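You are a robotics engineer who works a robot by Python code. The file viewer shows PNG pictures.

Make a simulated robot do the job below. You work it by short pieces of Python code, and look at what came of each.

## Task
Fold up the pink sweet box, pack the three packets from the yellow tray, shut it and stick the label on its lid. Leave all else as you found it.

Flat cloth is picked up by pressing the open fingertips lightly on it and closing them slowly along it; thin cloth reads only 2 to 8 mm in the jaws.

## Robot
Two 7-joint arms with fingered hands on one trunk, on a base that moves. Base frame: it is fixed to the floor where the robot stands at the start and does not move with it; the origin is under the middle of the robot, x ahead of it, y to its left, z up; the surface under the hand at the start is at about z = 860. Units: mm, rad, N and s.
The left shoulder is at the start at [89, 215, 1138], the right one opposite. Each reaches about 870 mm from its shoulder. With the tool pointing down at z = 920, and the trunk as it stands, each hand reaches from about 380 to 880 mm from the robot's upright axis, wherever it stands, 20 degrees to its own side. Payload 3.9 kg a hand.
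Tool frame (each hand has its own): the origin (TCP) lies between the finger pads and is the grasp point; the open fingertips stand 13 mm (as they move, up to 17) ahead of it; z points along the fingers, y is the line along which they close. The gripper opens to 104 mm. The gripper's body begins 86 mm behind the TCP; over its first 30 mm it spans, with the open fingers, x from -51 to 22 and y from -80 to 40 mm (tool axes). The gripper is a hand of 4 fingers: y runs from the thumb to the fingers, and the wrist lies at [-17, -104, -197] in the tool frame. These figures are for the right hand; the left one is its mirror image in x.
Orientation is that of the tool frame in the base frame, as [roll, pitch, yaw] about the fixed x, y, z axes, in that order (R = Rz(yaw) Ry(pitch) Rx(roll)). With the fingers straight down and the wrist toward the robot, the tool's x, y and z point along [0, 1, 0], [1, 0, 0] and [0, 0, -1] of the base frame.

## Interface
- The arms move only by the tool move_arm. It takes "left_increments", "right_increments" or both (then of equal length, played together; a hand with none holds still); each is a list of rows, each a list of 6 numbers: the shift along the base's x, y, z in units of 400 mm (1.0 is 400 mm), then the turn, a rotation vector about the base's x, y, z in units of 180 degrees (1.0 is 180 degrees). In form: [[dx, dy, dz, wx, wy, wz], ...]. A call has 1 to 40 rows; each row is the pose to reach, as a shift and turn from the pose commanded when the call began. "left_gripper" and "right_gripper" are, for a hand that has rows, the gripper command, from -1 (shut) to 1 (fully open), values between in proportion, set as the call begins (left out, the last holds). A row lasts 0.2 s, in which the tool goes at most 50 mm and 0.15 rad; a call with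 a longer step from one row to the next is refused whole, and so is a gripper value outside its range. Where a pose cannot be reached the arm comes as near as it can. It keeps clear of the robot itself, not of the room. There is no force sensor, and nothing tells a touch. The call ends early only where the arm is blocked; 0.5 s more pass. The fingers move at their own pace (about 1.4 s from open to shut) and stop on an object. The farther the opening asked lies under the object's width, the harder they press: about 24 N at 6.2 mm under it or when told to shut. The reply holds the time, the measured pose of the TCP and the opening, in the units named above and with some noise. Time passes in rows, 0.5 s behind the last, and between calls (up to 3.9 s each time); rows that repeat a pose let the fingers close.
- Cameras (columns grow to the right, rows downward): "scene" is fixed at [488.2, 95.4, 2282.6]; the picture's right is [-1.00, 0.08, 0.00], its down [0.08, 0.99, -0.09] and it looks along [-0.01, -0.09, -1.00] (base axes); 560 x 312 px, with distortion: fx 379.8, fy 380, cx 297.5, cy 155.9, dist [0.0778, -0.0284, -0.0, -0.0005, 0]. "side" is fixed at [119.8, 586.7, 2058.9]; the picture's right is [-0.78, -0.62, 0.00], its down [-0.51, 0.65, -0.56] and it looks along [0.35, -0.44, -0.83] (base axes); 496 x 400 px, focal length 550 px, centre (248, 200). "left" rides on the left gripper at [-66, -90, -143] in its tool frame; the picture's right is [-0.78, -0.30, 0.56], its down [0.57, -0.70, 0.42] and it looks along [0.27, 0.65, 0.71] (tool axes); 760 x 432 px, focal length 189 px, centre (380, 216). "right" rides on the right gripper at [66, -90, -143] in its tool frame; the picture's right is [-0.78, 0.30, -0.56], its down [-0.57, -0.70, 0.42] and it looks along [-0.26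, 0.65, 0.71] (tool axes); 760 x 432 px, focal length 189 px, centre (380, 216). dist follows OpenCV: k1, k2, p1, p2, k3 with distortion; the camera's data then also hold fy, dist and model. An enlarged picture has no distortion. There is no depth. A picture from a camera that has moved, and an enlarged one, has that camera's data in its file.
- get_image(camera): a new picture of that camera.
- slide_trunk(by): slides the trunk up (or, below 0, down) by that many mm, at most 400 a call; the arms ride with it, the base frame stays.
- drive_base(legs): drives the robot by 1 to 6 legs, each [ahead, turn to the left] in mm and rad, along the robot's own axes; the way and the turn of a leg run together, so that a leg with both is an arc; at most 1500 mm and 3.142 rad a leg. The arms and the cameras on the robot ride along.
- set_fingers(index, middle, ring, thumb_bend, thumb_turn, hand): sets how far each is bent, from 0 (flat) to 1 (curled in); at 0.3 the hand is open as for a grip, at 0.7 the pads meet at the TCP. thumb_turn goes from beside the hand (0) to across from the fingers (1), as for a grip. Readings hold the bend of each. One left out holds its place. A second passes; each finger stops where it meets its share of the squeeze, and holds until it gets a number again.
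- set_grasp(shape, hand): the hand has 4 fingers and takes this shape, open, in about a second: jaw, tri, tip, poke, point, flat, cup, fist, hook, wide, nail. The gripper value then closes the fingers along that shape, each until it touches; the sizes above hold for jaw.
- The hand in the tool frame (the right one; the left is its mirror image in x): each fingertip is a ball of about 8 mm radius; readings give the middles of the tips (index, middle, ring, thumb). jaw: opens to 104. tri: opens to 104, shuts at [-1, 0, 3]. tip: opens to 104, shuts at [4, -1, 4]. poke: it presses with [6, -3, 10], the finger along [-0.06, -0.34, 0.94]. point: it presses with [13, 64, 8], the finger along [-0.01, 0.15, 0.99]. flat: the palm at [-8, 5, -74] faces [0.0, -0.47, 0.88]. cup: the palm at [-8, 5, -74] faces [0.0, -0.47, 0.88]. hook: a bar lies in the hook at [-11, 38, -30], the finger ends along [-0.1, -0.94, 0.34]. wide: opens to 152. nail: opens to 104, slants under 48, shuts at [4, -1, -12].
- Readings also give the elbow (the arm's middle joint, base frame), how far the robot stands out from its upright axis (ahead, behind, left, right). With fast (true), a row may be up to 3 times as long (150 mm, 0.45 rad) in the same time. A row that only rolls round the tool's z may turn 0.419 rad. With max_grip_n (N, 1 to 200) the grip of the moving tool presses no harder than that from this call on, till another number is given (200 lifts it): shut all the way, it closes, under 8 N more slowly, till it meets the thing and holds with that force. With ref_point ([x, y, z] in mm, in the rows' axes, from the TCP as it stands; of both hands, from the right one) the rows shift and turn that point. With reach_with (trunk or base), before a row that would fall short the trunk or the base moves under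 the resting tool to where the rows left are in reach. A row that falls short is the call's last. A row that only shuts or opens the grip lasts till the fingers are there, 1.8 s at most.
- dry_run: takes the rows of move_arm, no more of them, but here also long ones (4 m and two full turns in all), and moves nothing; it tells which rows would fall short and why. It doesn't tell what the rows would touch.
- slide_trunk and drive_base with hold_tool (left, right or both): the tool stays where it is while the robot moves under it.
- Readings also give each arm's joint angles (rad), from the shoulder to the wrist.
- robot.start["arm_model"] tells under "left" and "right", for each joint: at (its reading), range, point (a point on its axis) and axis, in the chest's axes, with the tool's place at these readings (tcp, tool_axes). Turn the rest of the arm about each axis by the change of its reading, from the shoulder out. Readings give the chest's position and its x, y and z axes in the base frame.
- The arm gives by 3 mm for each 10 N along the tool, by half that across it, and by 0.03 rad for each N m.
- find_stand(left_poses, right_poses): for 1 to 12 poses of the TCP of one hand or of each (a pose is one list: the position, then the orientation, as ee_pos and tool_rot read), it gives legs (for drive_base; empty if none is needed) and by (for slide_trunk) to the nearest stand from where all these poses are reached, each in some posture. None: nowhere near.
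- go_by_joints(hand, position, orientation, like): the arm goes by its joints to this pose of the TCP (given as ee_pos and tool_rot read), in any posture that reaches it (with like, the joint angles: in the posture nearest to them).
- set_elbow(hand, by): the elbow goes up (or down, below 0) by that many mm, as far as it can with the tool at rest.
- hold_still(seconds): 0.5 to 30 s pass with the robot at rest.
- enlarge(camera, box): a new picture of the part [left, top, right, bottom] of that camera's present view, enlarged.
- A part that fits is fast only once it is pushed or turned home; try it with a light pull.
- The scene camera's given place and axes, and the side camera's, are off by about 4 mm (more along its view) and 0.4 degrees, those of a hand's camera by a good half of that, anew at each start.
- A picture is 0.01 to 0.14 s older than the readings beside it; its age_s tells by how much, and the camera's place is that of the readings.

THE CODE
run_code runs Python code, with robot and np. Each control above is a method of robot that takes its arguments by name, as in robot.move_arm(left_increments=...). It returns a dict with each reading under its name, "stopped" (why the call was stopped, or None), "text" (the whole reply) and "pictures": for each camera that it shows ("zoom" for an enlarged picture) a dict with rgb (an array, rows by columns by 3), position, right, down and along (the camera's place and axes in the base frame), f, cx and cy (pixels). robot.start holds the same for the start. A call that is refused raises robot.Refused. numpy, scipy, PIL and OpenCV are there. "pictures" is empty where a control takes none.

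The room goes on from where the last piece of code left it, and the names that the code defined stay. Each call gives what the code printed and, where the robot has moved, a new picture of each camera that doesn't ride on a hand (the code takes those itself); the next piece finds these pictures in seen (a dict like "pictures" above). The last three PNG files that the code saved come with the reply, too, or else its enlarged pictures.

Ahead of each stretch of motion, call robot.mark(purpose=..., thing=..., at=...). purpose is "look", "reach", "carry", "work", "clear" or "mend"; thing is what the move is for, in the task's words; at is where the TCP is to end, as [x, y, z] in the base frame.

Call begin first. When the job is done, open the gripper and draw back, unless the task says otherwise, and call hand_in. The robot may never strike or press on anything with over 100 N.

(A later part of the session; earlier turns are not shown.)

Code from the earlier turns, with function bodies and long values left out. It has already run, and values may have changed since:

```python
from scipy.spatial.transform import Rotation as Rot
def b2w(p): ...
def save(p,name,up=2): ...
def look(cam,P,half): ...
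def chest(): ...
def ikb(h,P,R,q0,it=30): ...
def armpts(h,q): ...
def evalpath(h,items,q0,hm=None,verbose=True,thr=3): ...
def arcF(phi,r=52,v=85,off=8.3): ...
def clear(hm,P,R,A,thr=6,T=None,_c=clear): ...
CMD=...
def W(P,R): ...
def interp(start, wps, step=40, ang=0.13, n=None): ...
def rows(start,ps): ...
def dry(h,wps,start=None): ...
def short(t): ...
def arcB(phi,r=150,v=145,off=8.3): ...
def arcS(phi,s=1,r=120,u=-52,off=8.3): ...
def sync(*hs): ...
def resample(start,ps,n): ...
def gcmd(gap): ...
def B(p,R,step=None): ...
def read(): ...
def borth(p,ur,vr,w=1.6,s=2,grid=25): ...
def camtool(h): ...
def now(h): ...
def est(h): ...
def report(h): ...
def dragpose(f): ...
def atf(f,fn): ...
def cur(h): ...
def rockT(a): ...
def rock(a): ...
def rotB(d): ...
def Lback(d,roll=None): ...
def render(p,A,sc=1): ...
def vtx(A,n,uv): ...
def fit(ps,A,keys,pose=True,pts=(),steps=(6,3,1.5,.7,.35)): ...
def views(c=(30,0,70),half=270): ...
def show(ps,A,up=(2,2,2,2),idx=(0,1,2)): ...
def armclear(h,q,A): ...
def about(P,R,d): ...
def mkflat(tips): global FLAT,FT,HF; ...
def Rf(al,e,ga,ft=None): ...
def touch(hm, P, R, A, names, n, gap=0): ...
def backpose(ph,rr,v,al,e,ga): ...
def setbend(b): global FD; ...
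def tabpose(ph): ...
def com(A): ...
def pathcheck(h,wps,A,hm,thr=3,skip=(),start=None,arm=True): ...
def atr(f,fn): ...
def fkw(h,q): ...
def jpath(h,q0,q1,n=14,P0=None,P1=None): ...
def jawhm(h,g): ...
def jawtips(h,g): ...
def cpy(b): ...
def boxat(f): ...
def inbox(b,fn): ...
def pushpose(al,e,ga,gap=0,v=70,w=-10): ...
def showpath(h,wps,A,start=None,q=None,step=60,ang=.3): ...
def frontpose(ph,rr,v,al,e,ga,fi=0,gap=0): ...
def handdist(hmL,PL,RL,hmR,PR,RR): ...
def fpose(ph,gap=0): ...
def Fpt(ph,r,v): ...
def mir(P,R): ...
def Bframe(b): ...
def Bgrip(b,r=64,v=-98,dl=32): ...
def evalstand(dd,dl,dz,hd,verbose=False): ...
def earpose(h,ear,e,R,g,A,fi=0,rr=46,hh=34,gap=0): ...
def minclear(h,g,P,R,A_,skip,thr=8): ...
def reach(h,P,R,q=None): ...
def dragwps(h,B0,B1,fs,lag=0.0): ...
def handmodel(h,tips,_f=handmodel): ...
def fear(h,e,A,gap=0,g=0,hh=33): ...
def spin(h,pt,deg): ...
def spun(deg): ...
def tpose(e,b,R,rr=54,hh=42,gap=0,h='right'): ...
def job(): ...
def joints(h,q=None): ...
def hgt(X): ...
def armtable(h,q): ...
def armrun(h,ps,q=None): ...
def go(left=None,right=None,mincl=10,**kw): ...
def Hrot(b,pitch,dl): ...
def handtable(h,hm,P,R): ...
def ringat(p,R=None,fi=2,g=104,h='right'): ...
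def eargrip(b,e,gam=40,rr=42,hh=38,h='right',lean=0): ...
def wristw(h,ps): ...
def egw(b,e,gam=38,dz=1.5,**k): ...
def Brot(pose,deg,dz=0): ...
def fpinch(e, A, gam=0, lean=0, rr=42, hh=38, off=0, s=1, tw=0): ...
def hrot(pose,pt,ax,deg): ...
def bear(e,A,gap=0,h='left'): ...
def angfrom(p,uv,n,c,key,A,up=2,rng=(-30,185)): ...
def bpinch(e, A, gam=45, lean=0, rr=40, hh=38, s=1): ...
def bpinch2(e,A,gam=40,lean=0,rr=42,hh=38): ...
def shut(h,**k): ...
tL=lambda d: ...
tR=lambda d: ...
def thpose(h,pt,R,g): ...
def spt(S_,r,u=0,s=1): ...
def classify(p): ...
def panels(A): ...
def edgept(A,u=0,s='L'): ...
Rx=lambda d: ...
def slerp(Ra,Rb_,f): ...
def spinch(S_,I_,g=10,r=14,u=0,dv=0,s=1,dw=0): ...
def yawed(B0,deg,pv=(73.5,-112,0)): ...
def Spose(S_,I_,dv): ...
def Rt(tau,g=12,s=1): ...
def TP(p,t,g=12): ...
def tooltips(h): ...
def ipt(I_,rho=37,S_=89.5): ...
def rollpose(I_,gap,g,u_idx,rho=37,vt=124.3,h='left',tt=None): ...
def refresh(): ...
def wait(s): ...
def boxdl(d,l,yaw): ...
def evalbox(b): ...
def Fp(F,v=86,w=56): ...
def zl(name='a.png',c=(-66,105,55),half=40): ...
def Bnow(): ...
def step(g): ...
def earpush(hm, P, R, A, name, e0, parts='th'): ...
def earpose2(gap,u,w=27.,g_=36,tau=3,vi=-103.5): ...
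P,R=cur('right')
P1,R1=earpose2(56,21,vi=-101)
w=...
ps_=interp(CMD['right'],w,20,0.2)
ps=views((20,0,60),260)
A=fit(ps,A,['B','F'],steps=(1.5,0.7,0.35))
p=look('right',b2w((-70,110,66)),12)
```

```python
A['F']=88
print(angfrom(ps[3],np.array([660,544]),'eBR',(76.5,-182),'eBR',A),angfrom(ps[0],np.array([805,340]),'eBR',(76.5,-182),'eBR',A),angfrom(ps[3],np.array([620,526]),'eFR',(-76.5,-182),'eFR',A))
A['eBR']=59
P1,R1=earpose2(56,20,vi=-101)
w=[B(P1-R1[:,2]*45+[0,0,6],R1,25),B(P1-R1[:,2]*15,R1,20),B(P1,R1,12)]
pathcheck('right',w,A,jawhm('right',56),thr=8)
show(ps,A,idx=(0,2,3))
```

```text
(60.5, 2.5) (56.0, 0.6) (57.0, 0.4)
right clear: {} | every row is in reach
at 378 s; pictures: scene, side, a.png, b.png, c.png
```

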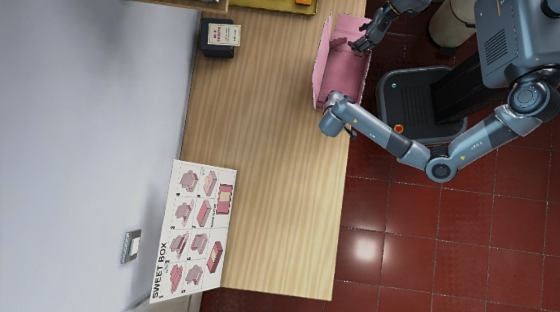

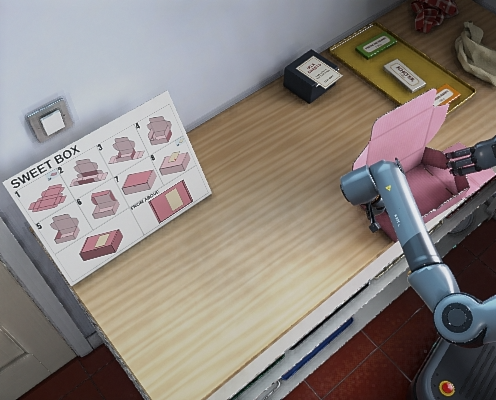

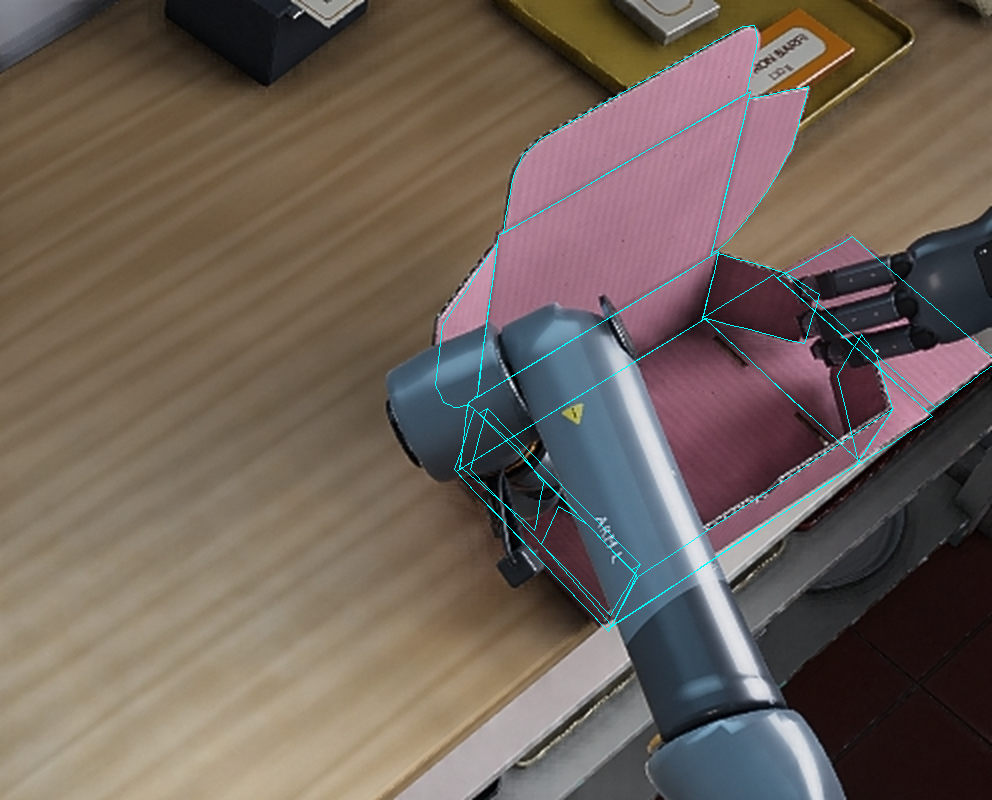

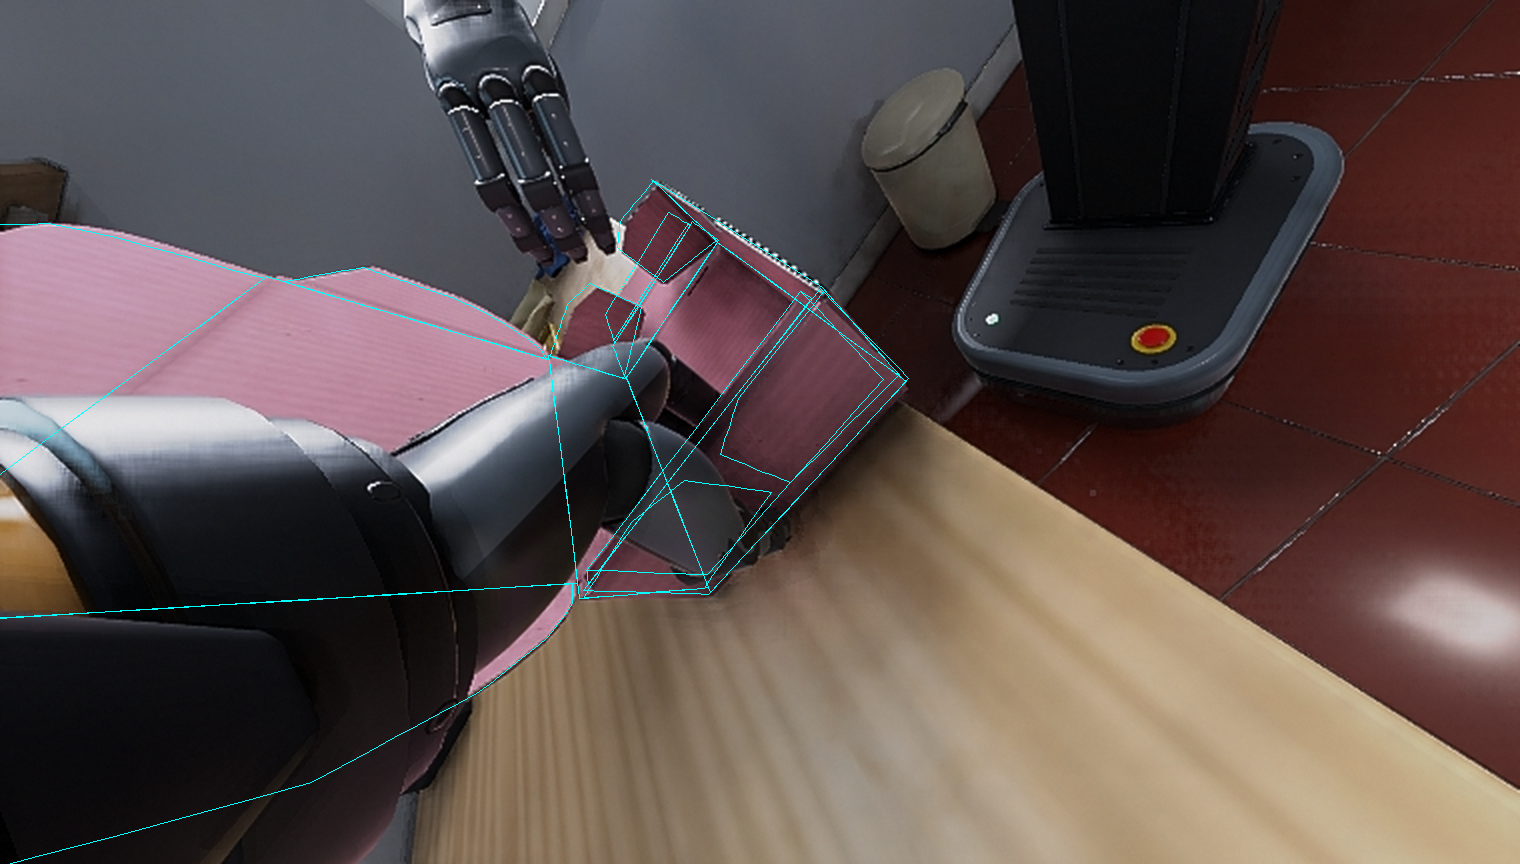

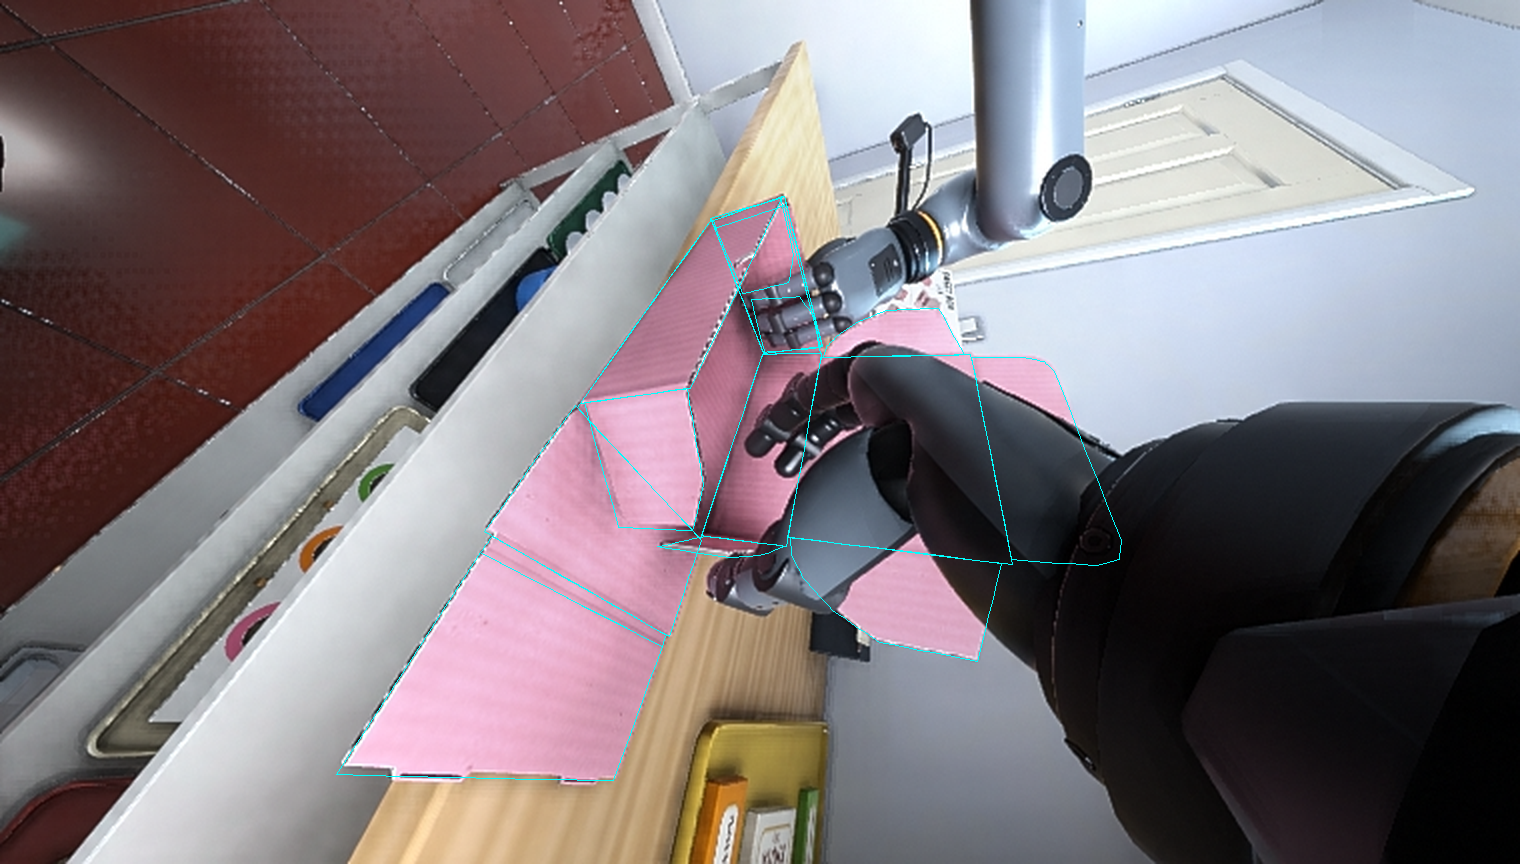

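```python
go(right=w)
w=[B(*earpose2(g,u),12) for g,u in((42,20),(28,17),(16,11),(9,5),(9,1.5))]
robot.mark(purpose='work',thing='right ears of the pink sweet box',at=list(w[-1][0]))
go(right=w,rg=9,hold=1)
p=look('right',b2w((0,-112,30)),50); save(p,'a.png',1.5)
p=look('left',b2w((0,-112,30)),60); save(p,'b.png',1.5)
p=look('side',b2w((0,-112,30)),70); save(p,'c.png',2)
```

```text
right arm over table 583 margin 0.16
t 379.7 rows 5
right tcp [  18.6 -138.2   28.4] err [ 0.1 -0.8 -2.6] [ 0.1 -0.  -0.4] gap 57.1 tips [[13.2, -103.1, 21.2], [29.6, -102.2, 33.7], [45.3, -103.6, 49.2], [19.4, -174.7, 23.3]] q [ 0.23  1.13 -1.    2.17  0.02 -0.53  0.12]
right arm over table 582 margin 0.32
t 381.4 rows 6
right tcp [  -1.5 -117.3   28. ] err [-1.3 -0.9 -2.1] [ 0.2  0.  -0.1] gap 9.7 tips [[-5.7, -109.7, 23.6], [8.6, -107.9, 33.5], [23.6, -109.7, 45.3], [-1.8, -125.9, 26.8]] q [ 0.22  1.07 -1.03  2.19 -0.03 -0.61  0.12]
at 381 s; pictures: scene, side, a.png, b.png, c.png
```

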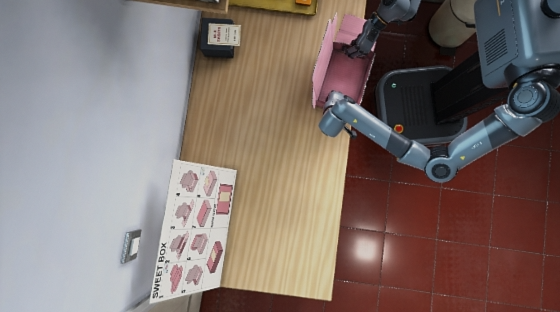

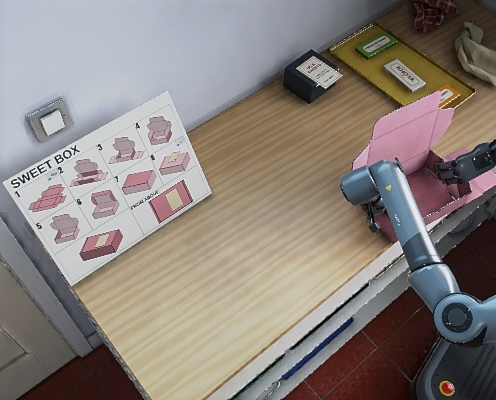

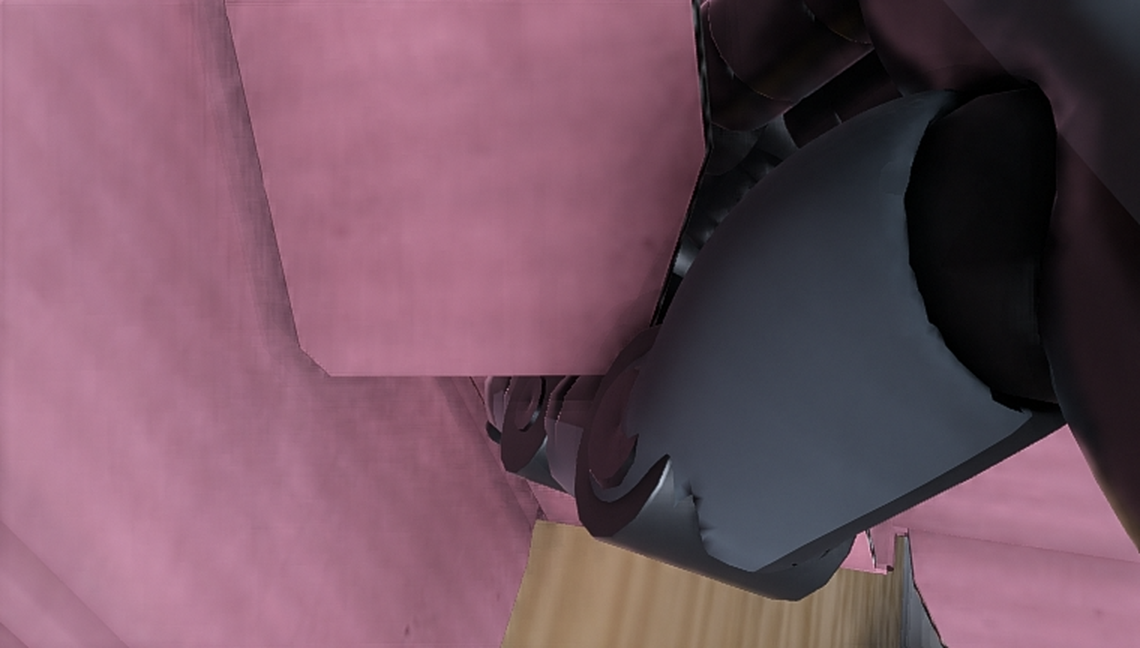

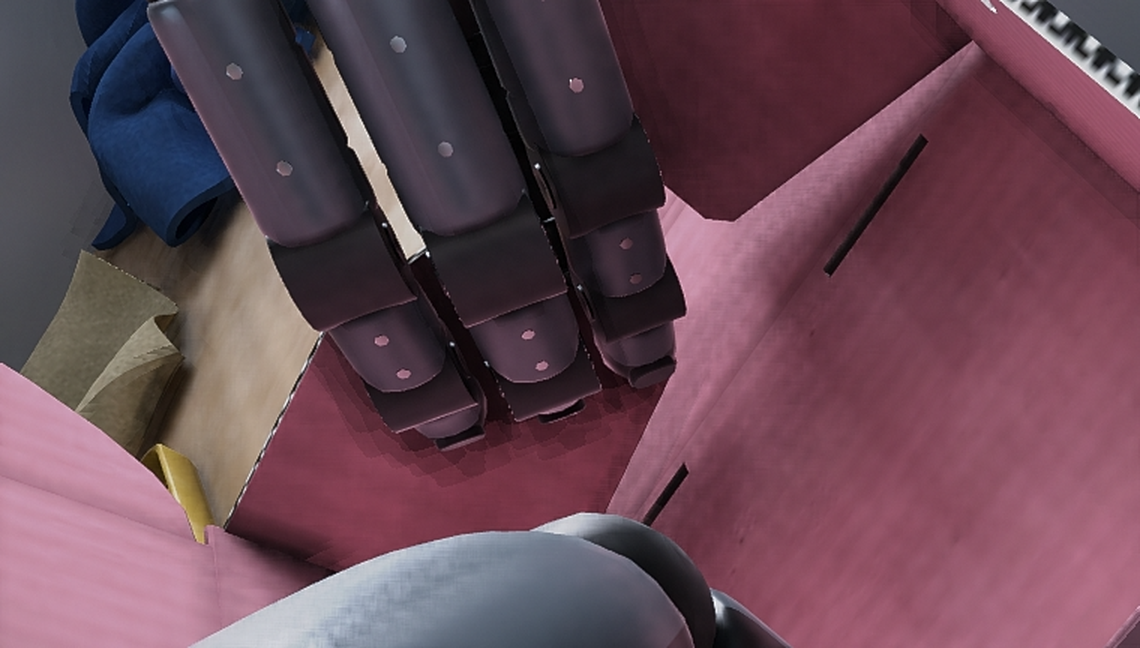

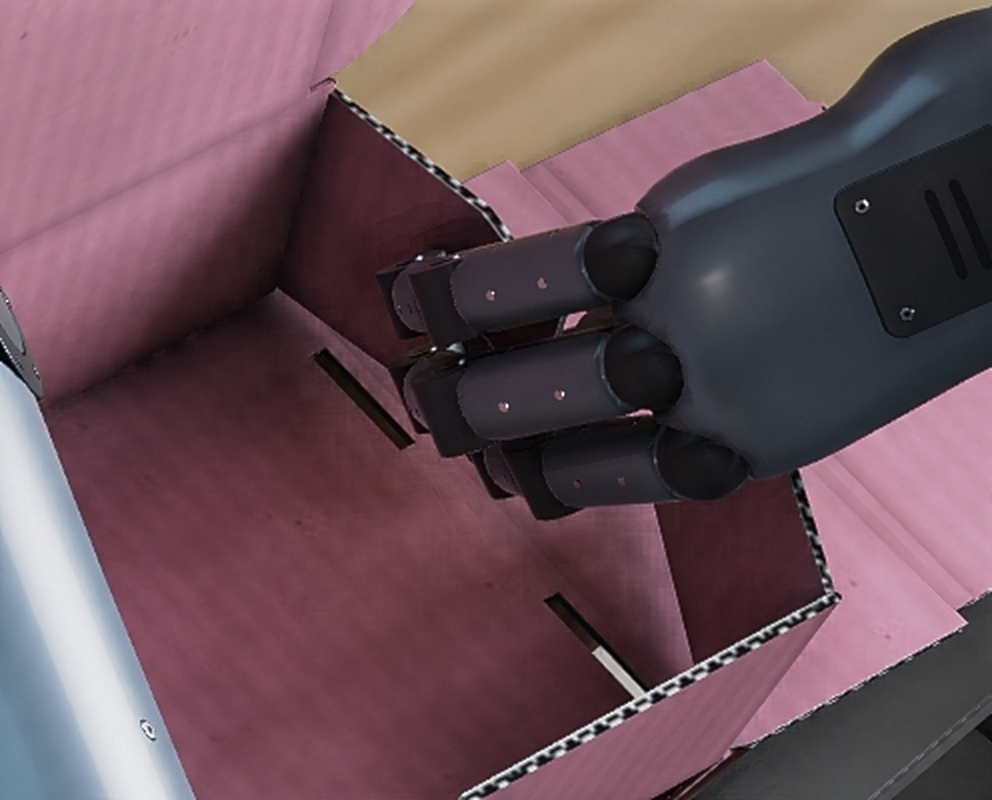

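```python
ps=views((20,0,60),260); A['eBR']=84; A=fit(ps,A,['B','F'],steps=(3,1.5,0.7,0.35)); show(ps,A,idx=(0,2,3)); wait(0.5); report('right'); report('left')
print(clear(handmodel('right',tooltips('right')),*cur('right'),A,6))
```

```text
{'B': 82.5, 'lid': 0.0, 'wL': 17, 'wR': 0, 'tuck': 0, 'SL': 91.5, 'SR': 0, 'F': 89.1, 'eFL': 92, 'eFR': 56, 'eBR': 84, 'eBL': 92, 'IL': 180, 'roll': 0, 'pitch': 0.0} shift [-6.2  2.8  0. ] dth -3.6 edge u -46.3
right tcp [  12.3 -119.6   28.1] err [-1.2 -1.1 -2. ] [ 0.1  0.1 -0.2] gap 8.6 tips [[7.8, -111.2, 22.1], [22.5, -108.5, 32.5], [36.5, -110.3, 46.9], [13.8, -130.8, 26.2]] q [ 0.22  1.07 -1.03  2.19 -0.03 -0.61  0.12]
left tcp [ 10.7 111.3  16.5] err [-1.9  1.6  0.2] [-0.4  0.   0.2] gap 6.6 tips [[2.4, 99.6, 10.5], [21.1, 98.9, 13.5], [39.9, 100.3, 19.8], [12.1, 125.2, 13.1]] q [ 0.69  0.64 -0.71  1.49  1.49 -1.39 -1.45]
{'th1-eFR': -7.2, 'th2-eFR': -2.1, 'index3-eBR': 0.5, 'middle3-eBR': 1.8, 'ring3-eBR': -1.1, 'th3-eBR': 2.0}
at 382 s; pictures: scene, side, a.png, b.png, c.png
```

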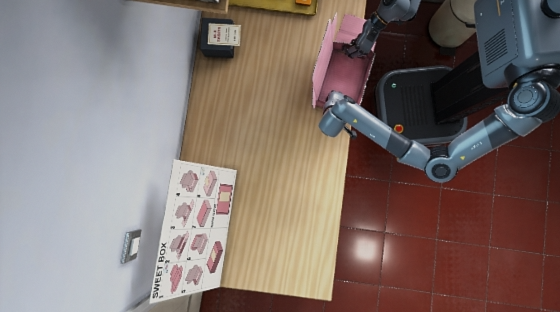

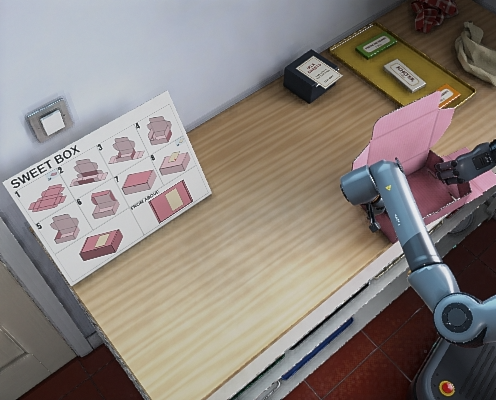

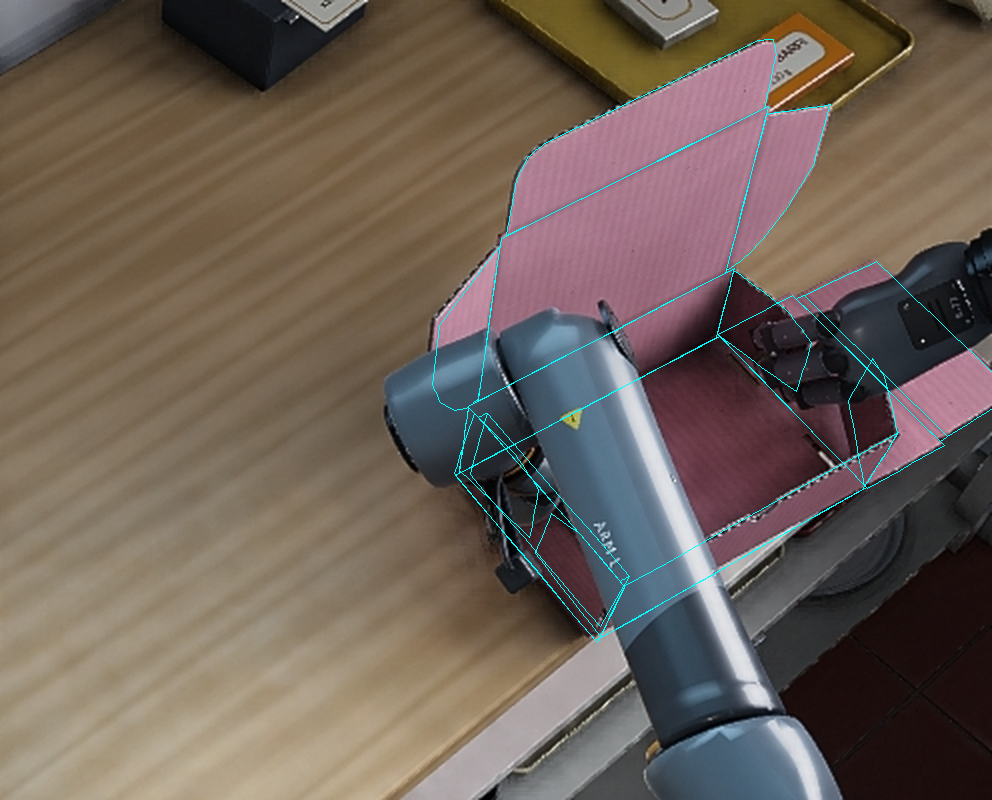

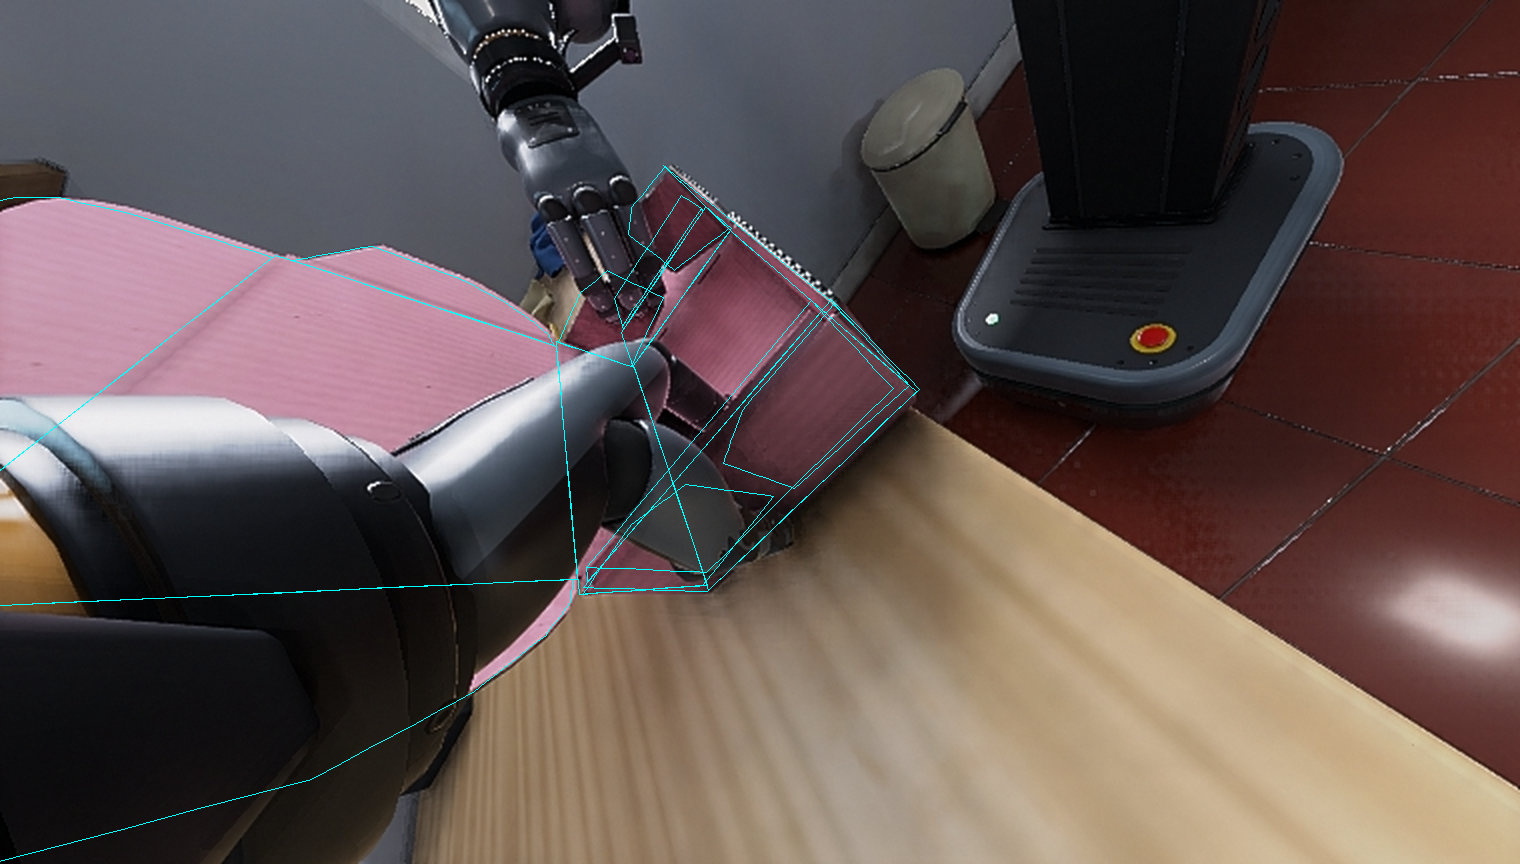

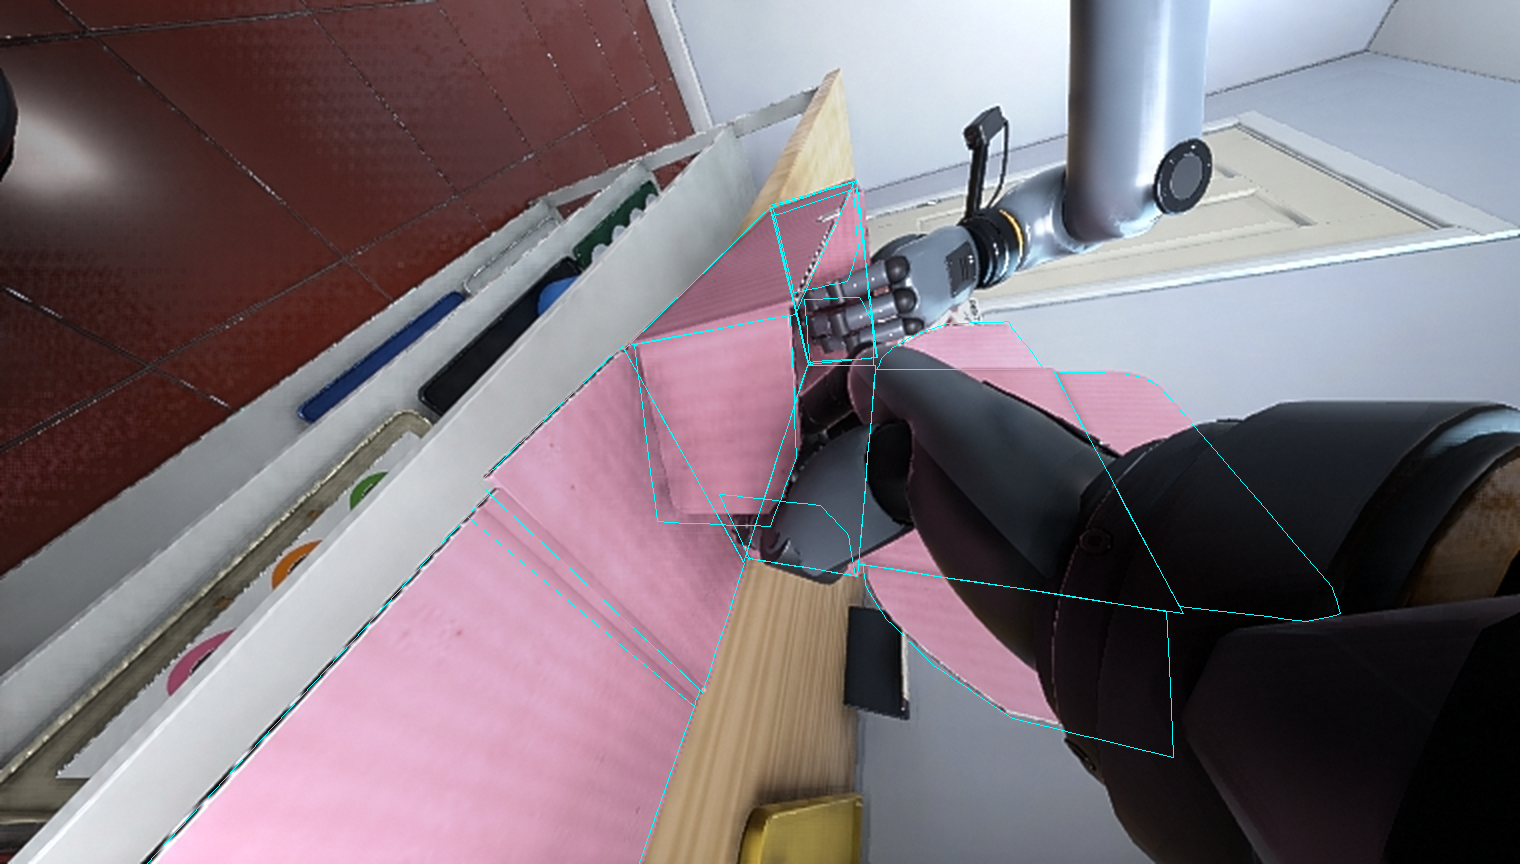

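```python
A['F']=86;A['eFR']=60
robot.mark(purpose='work',thing='right back ear of the pink sweet box',at=list(b2w(cur('right')[0]+[0,0,-8])))
shut('right',max_grip_n=200)
P,R=cur('right'); PL_,RL_=cur('left')
Q=Rot.from_rotvec([0,np.radians(8),0]).as_matrix()
print((Q@R)[:,2].round(2),R[:,2].round(2))
go(right=[B(P+[-0.5,0,-8],Q@R,2)],left=[B(PL_+[0,0,0.01],RL_)],lg=10.3,hold=1)
ps=views((20,0,60),260); A=fit(ps,A,['B','F'],steps=(3,1.5,0.7,0.35)); show(ps,A,idx=(3,))
p=look('right',b2w((45,107,6)),12); save(p,'b.png',1.5)
pz=zl('c.png',(-30,105,55),60)
```

```text
right tcp [  12.3 -119.3   28. ] err [-1.2 -0.8 -2.1] [ 0.1  0.1 -0.1] gap 4.2 tips [[7.7, -113.5, 22.0], [22.4, -112.4, 32.0], [36.5, -109.9, 46.8], [13.5, -127.0, 26.9]] q [ 0.22  1.07 -1.03  2.19 -0.03 -0.6   0.12]
[ 0.47  0.08 -0.88] [ 0.58  0.08 -0.81]
left arm over table 137 margin 0.64
right arm over table 584 margin 0.32
t 384.4 rows 6
left tcp [ 10.5 111.2  16.3] err [-2.2  1.5  0. ] [-0.4 -0.1  0.1] gap 10.1 tips [[1.5, 98.1, 10.5], [20.5, 96.5, 13.1], [39.0, 97.9, 19.9], [12.5, 127.6, 14.0]] q [ 0.69  0.64 -0.71  1.49  1.49 -1.39 -1.45]
right tcp [  11.7 -117.5   25.1] err [-1.3  1.   3. ] [ 0.5 -0.6 -0.1] gap 4.3 tips [[6.5, -111.7, 19.7], [21.7, -110.1, 28.5], [37.5, -108.9, 39.4], [12.8, -125.2, 23.8]] q [ 0.32  1.11 -1.07  2.19  0.2  -0.58  0.1 ]
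{'B': 85.0, 'lid': 0.0, 'wL': 17, 'wR': 0, 'tuck': 0, 'SL': 91.5, 'SR': 0, 'F': 88.4, 'eFL': 92, 'eFR': 60, 'eBR': 84, 'eBL': 92, 'IL': 180, 'roll': 0, 'pitch': 0.0} shift [-0.4  0.5  0. ] dth 0.15 edge u -45.9
at 384 s; pictures: scene, side, a.png, b.png, c.png
```

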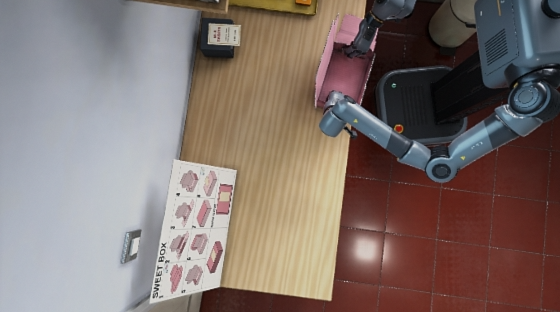

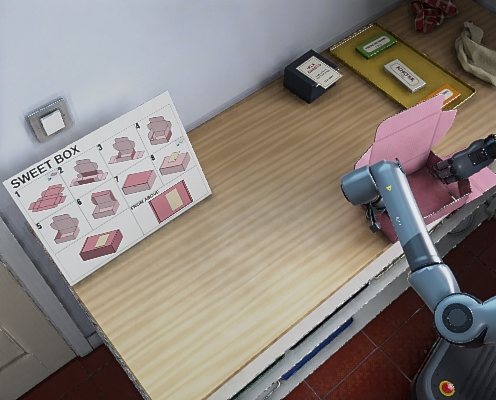

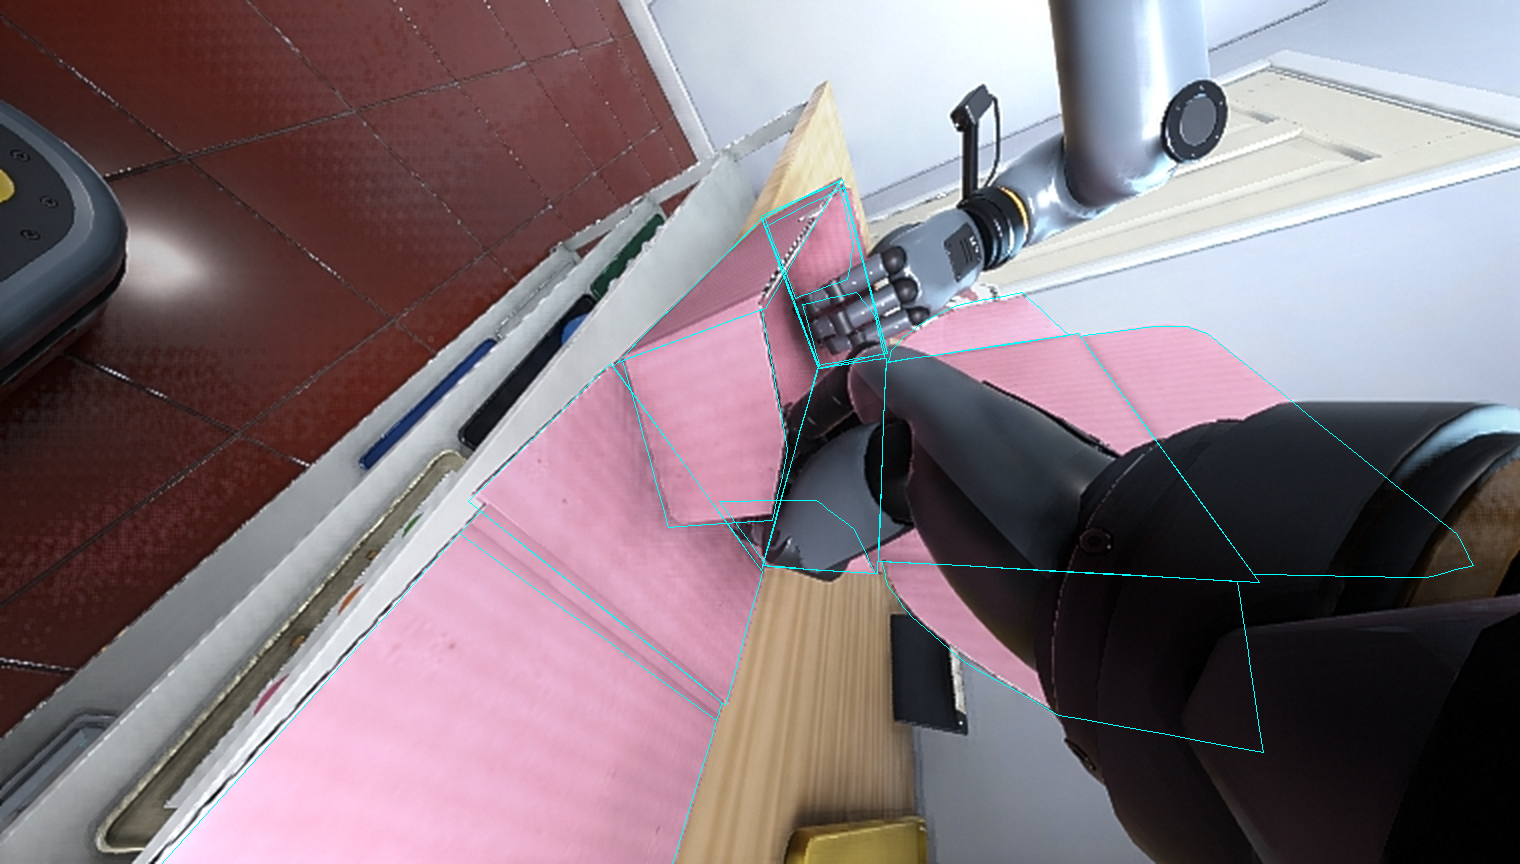

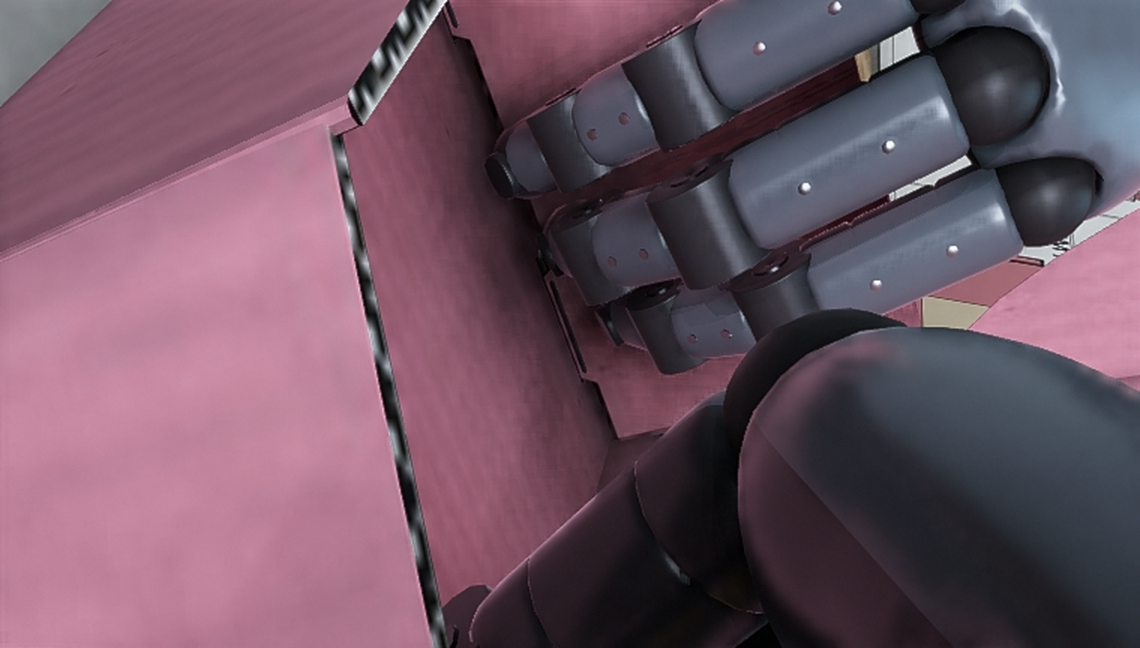

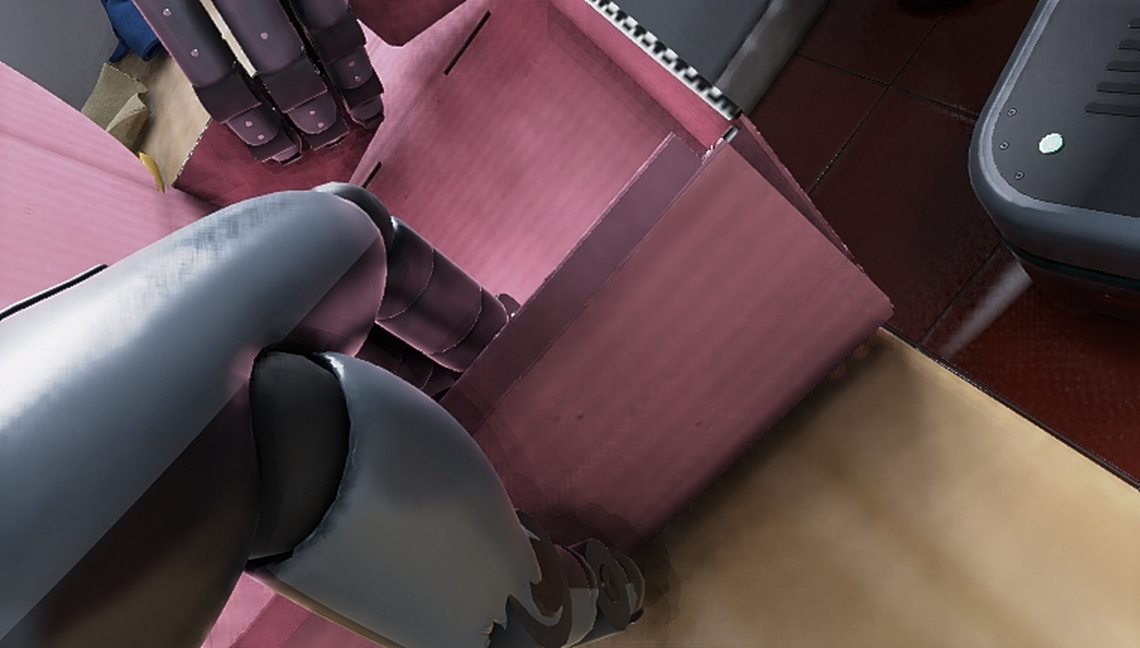

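```python
P,R=cur('right')
Q=Rot.from_rotvec([0,np.radians(8),0]).as_matrix()
go(right=[B(P+[-1,0,0],Q@R)],hold=1,ang=0.04)
ps=views((20,0,60),260); A=fit(ps,A,['B','F'],steps=(3,1.5,0.7,0.35)); show(ps,A,idx=(3,))
p=look('right',b2w((15,107,6)),12); save(p,'b.png',1.5)
pz=zl('c.png',(-30,105,55),60)
```

```text
right arm over table 159 margin 0.33
t 385.5 rows 5
right tcp [  12.  -118.1   25. ] err [-0.   0.9  3. ] [ 0.  -1.  -0.2] gap 4.3 tips [[6.1, -112.3, 20.4], [22.4, -110.7, 27.0], [39.5, -109.5, 35.7], [12.9, -125.8, 23.7]] q [ 0.44  1.16 -1.12  2.19  0.45 -0.57  0.07]
{'B': 85.0, 'lid': 0.0, 'wL': 17, 'wR': 0, 'tuck': 0, 'SL': 91.5, 'SR': 0, 'F': 88.3, 'eFL': 92, 'eFR': 60, 'eBR': 84, 'eBL': 92, 'IL': 180, 'roll': 0, 'pitch': 0.0} shift [0.6 0.4 0. ] dth -0.4 edge u -46.6
at 386 s; pictures: scene, side, a.png, b.png, c.png
```

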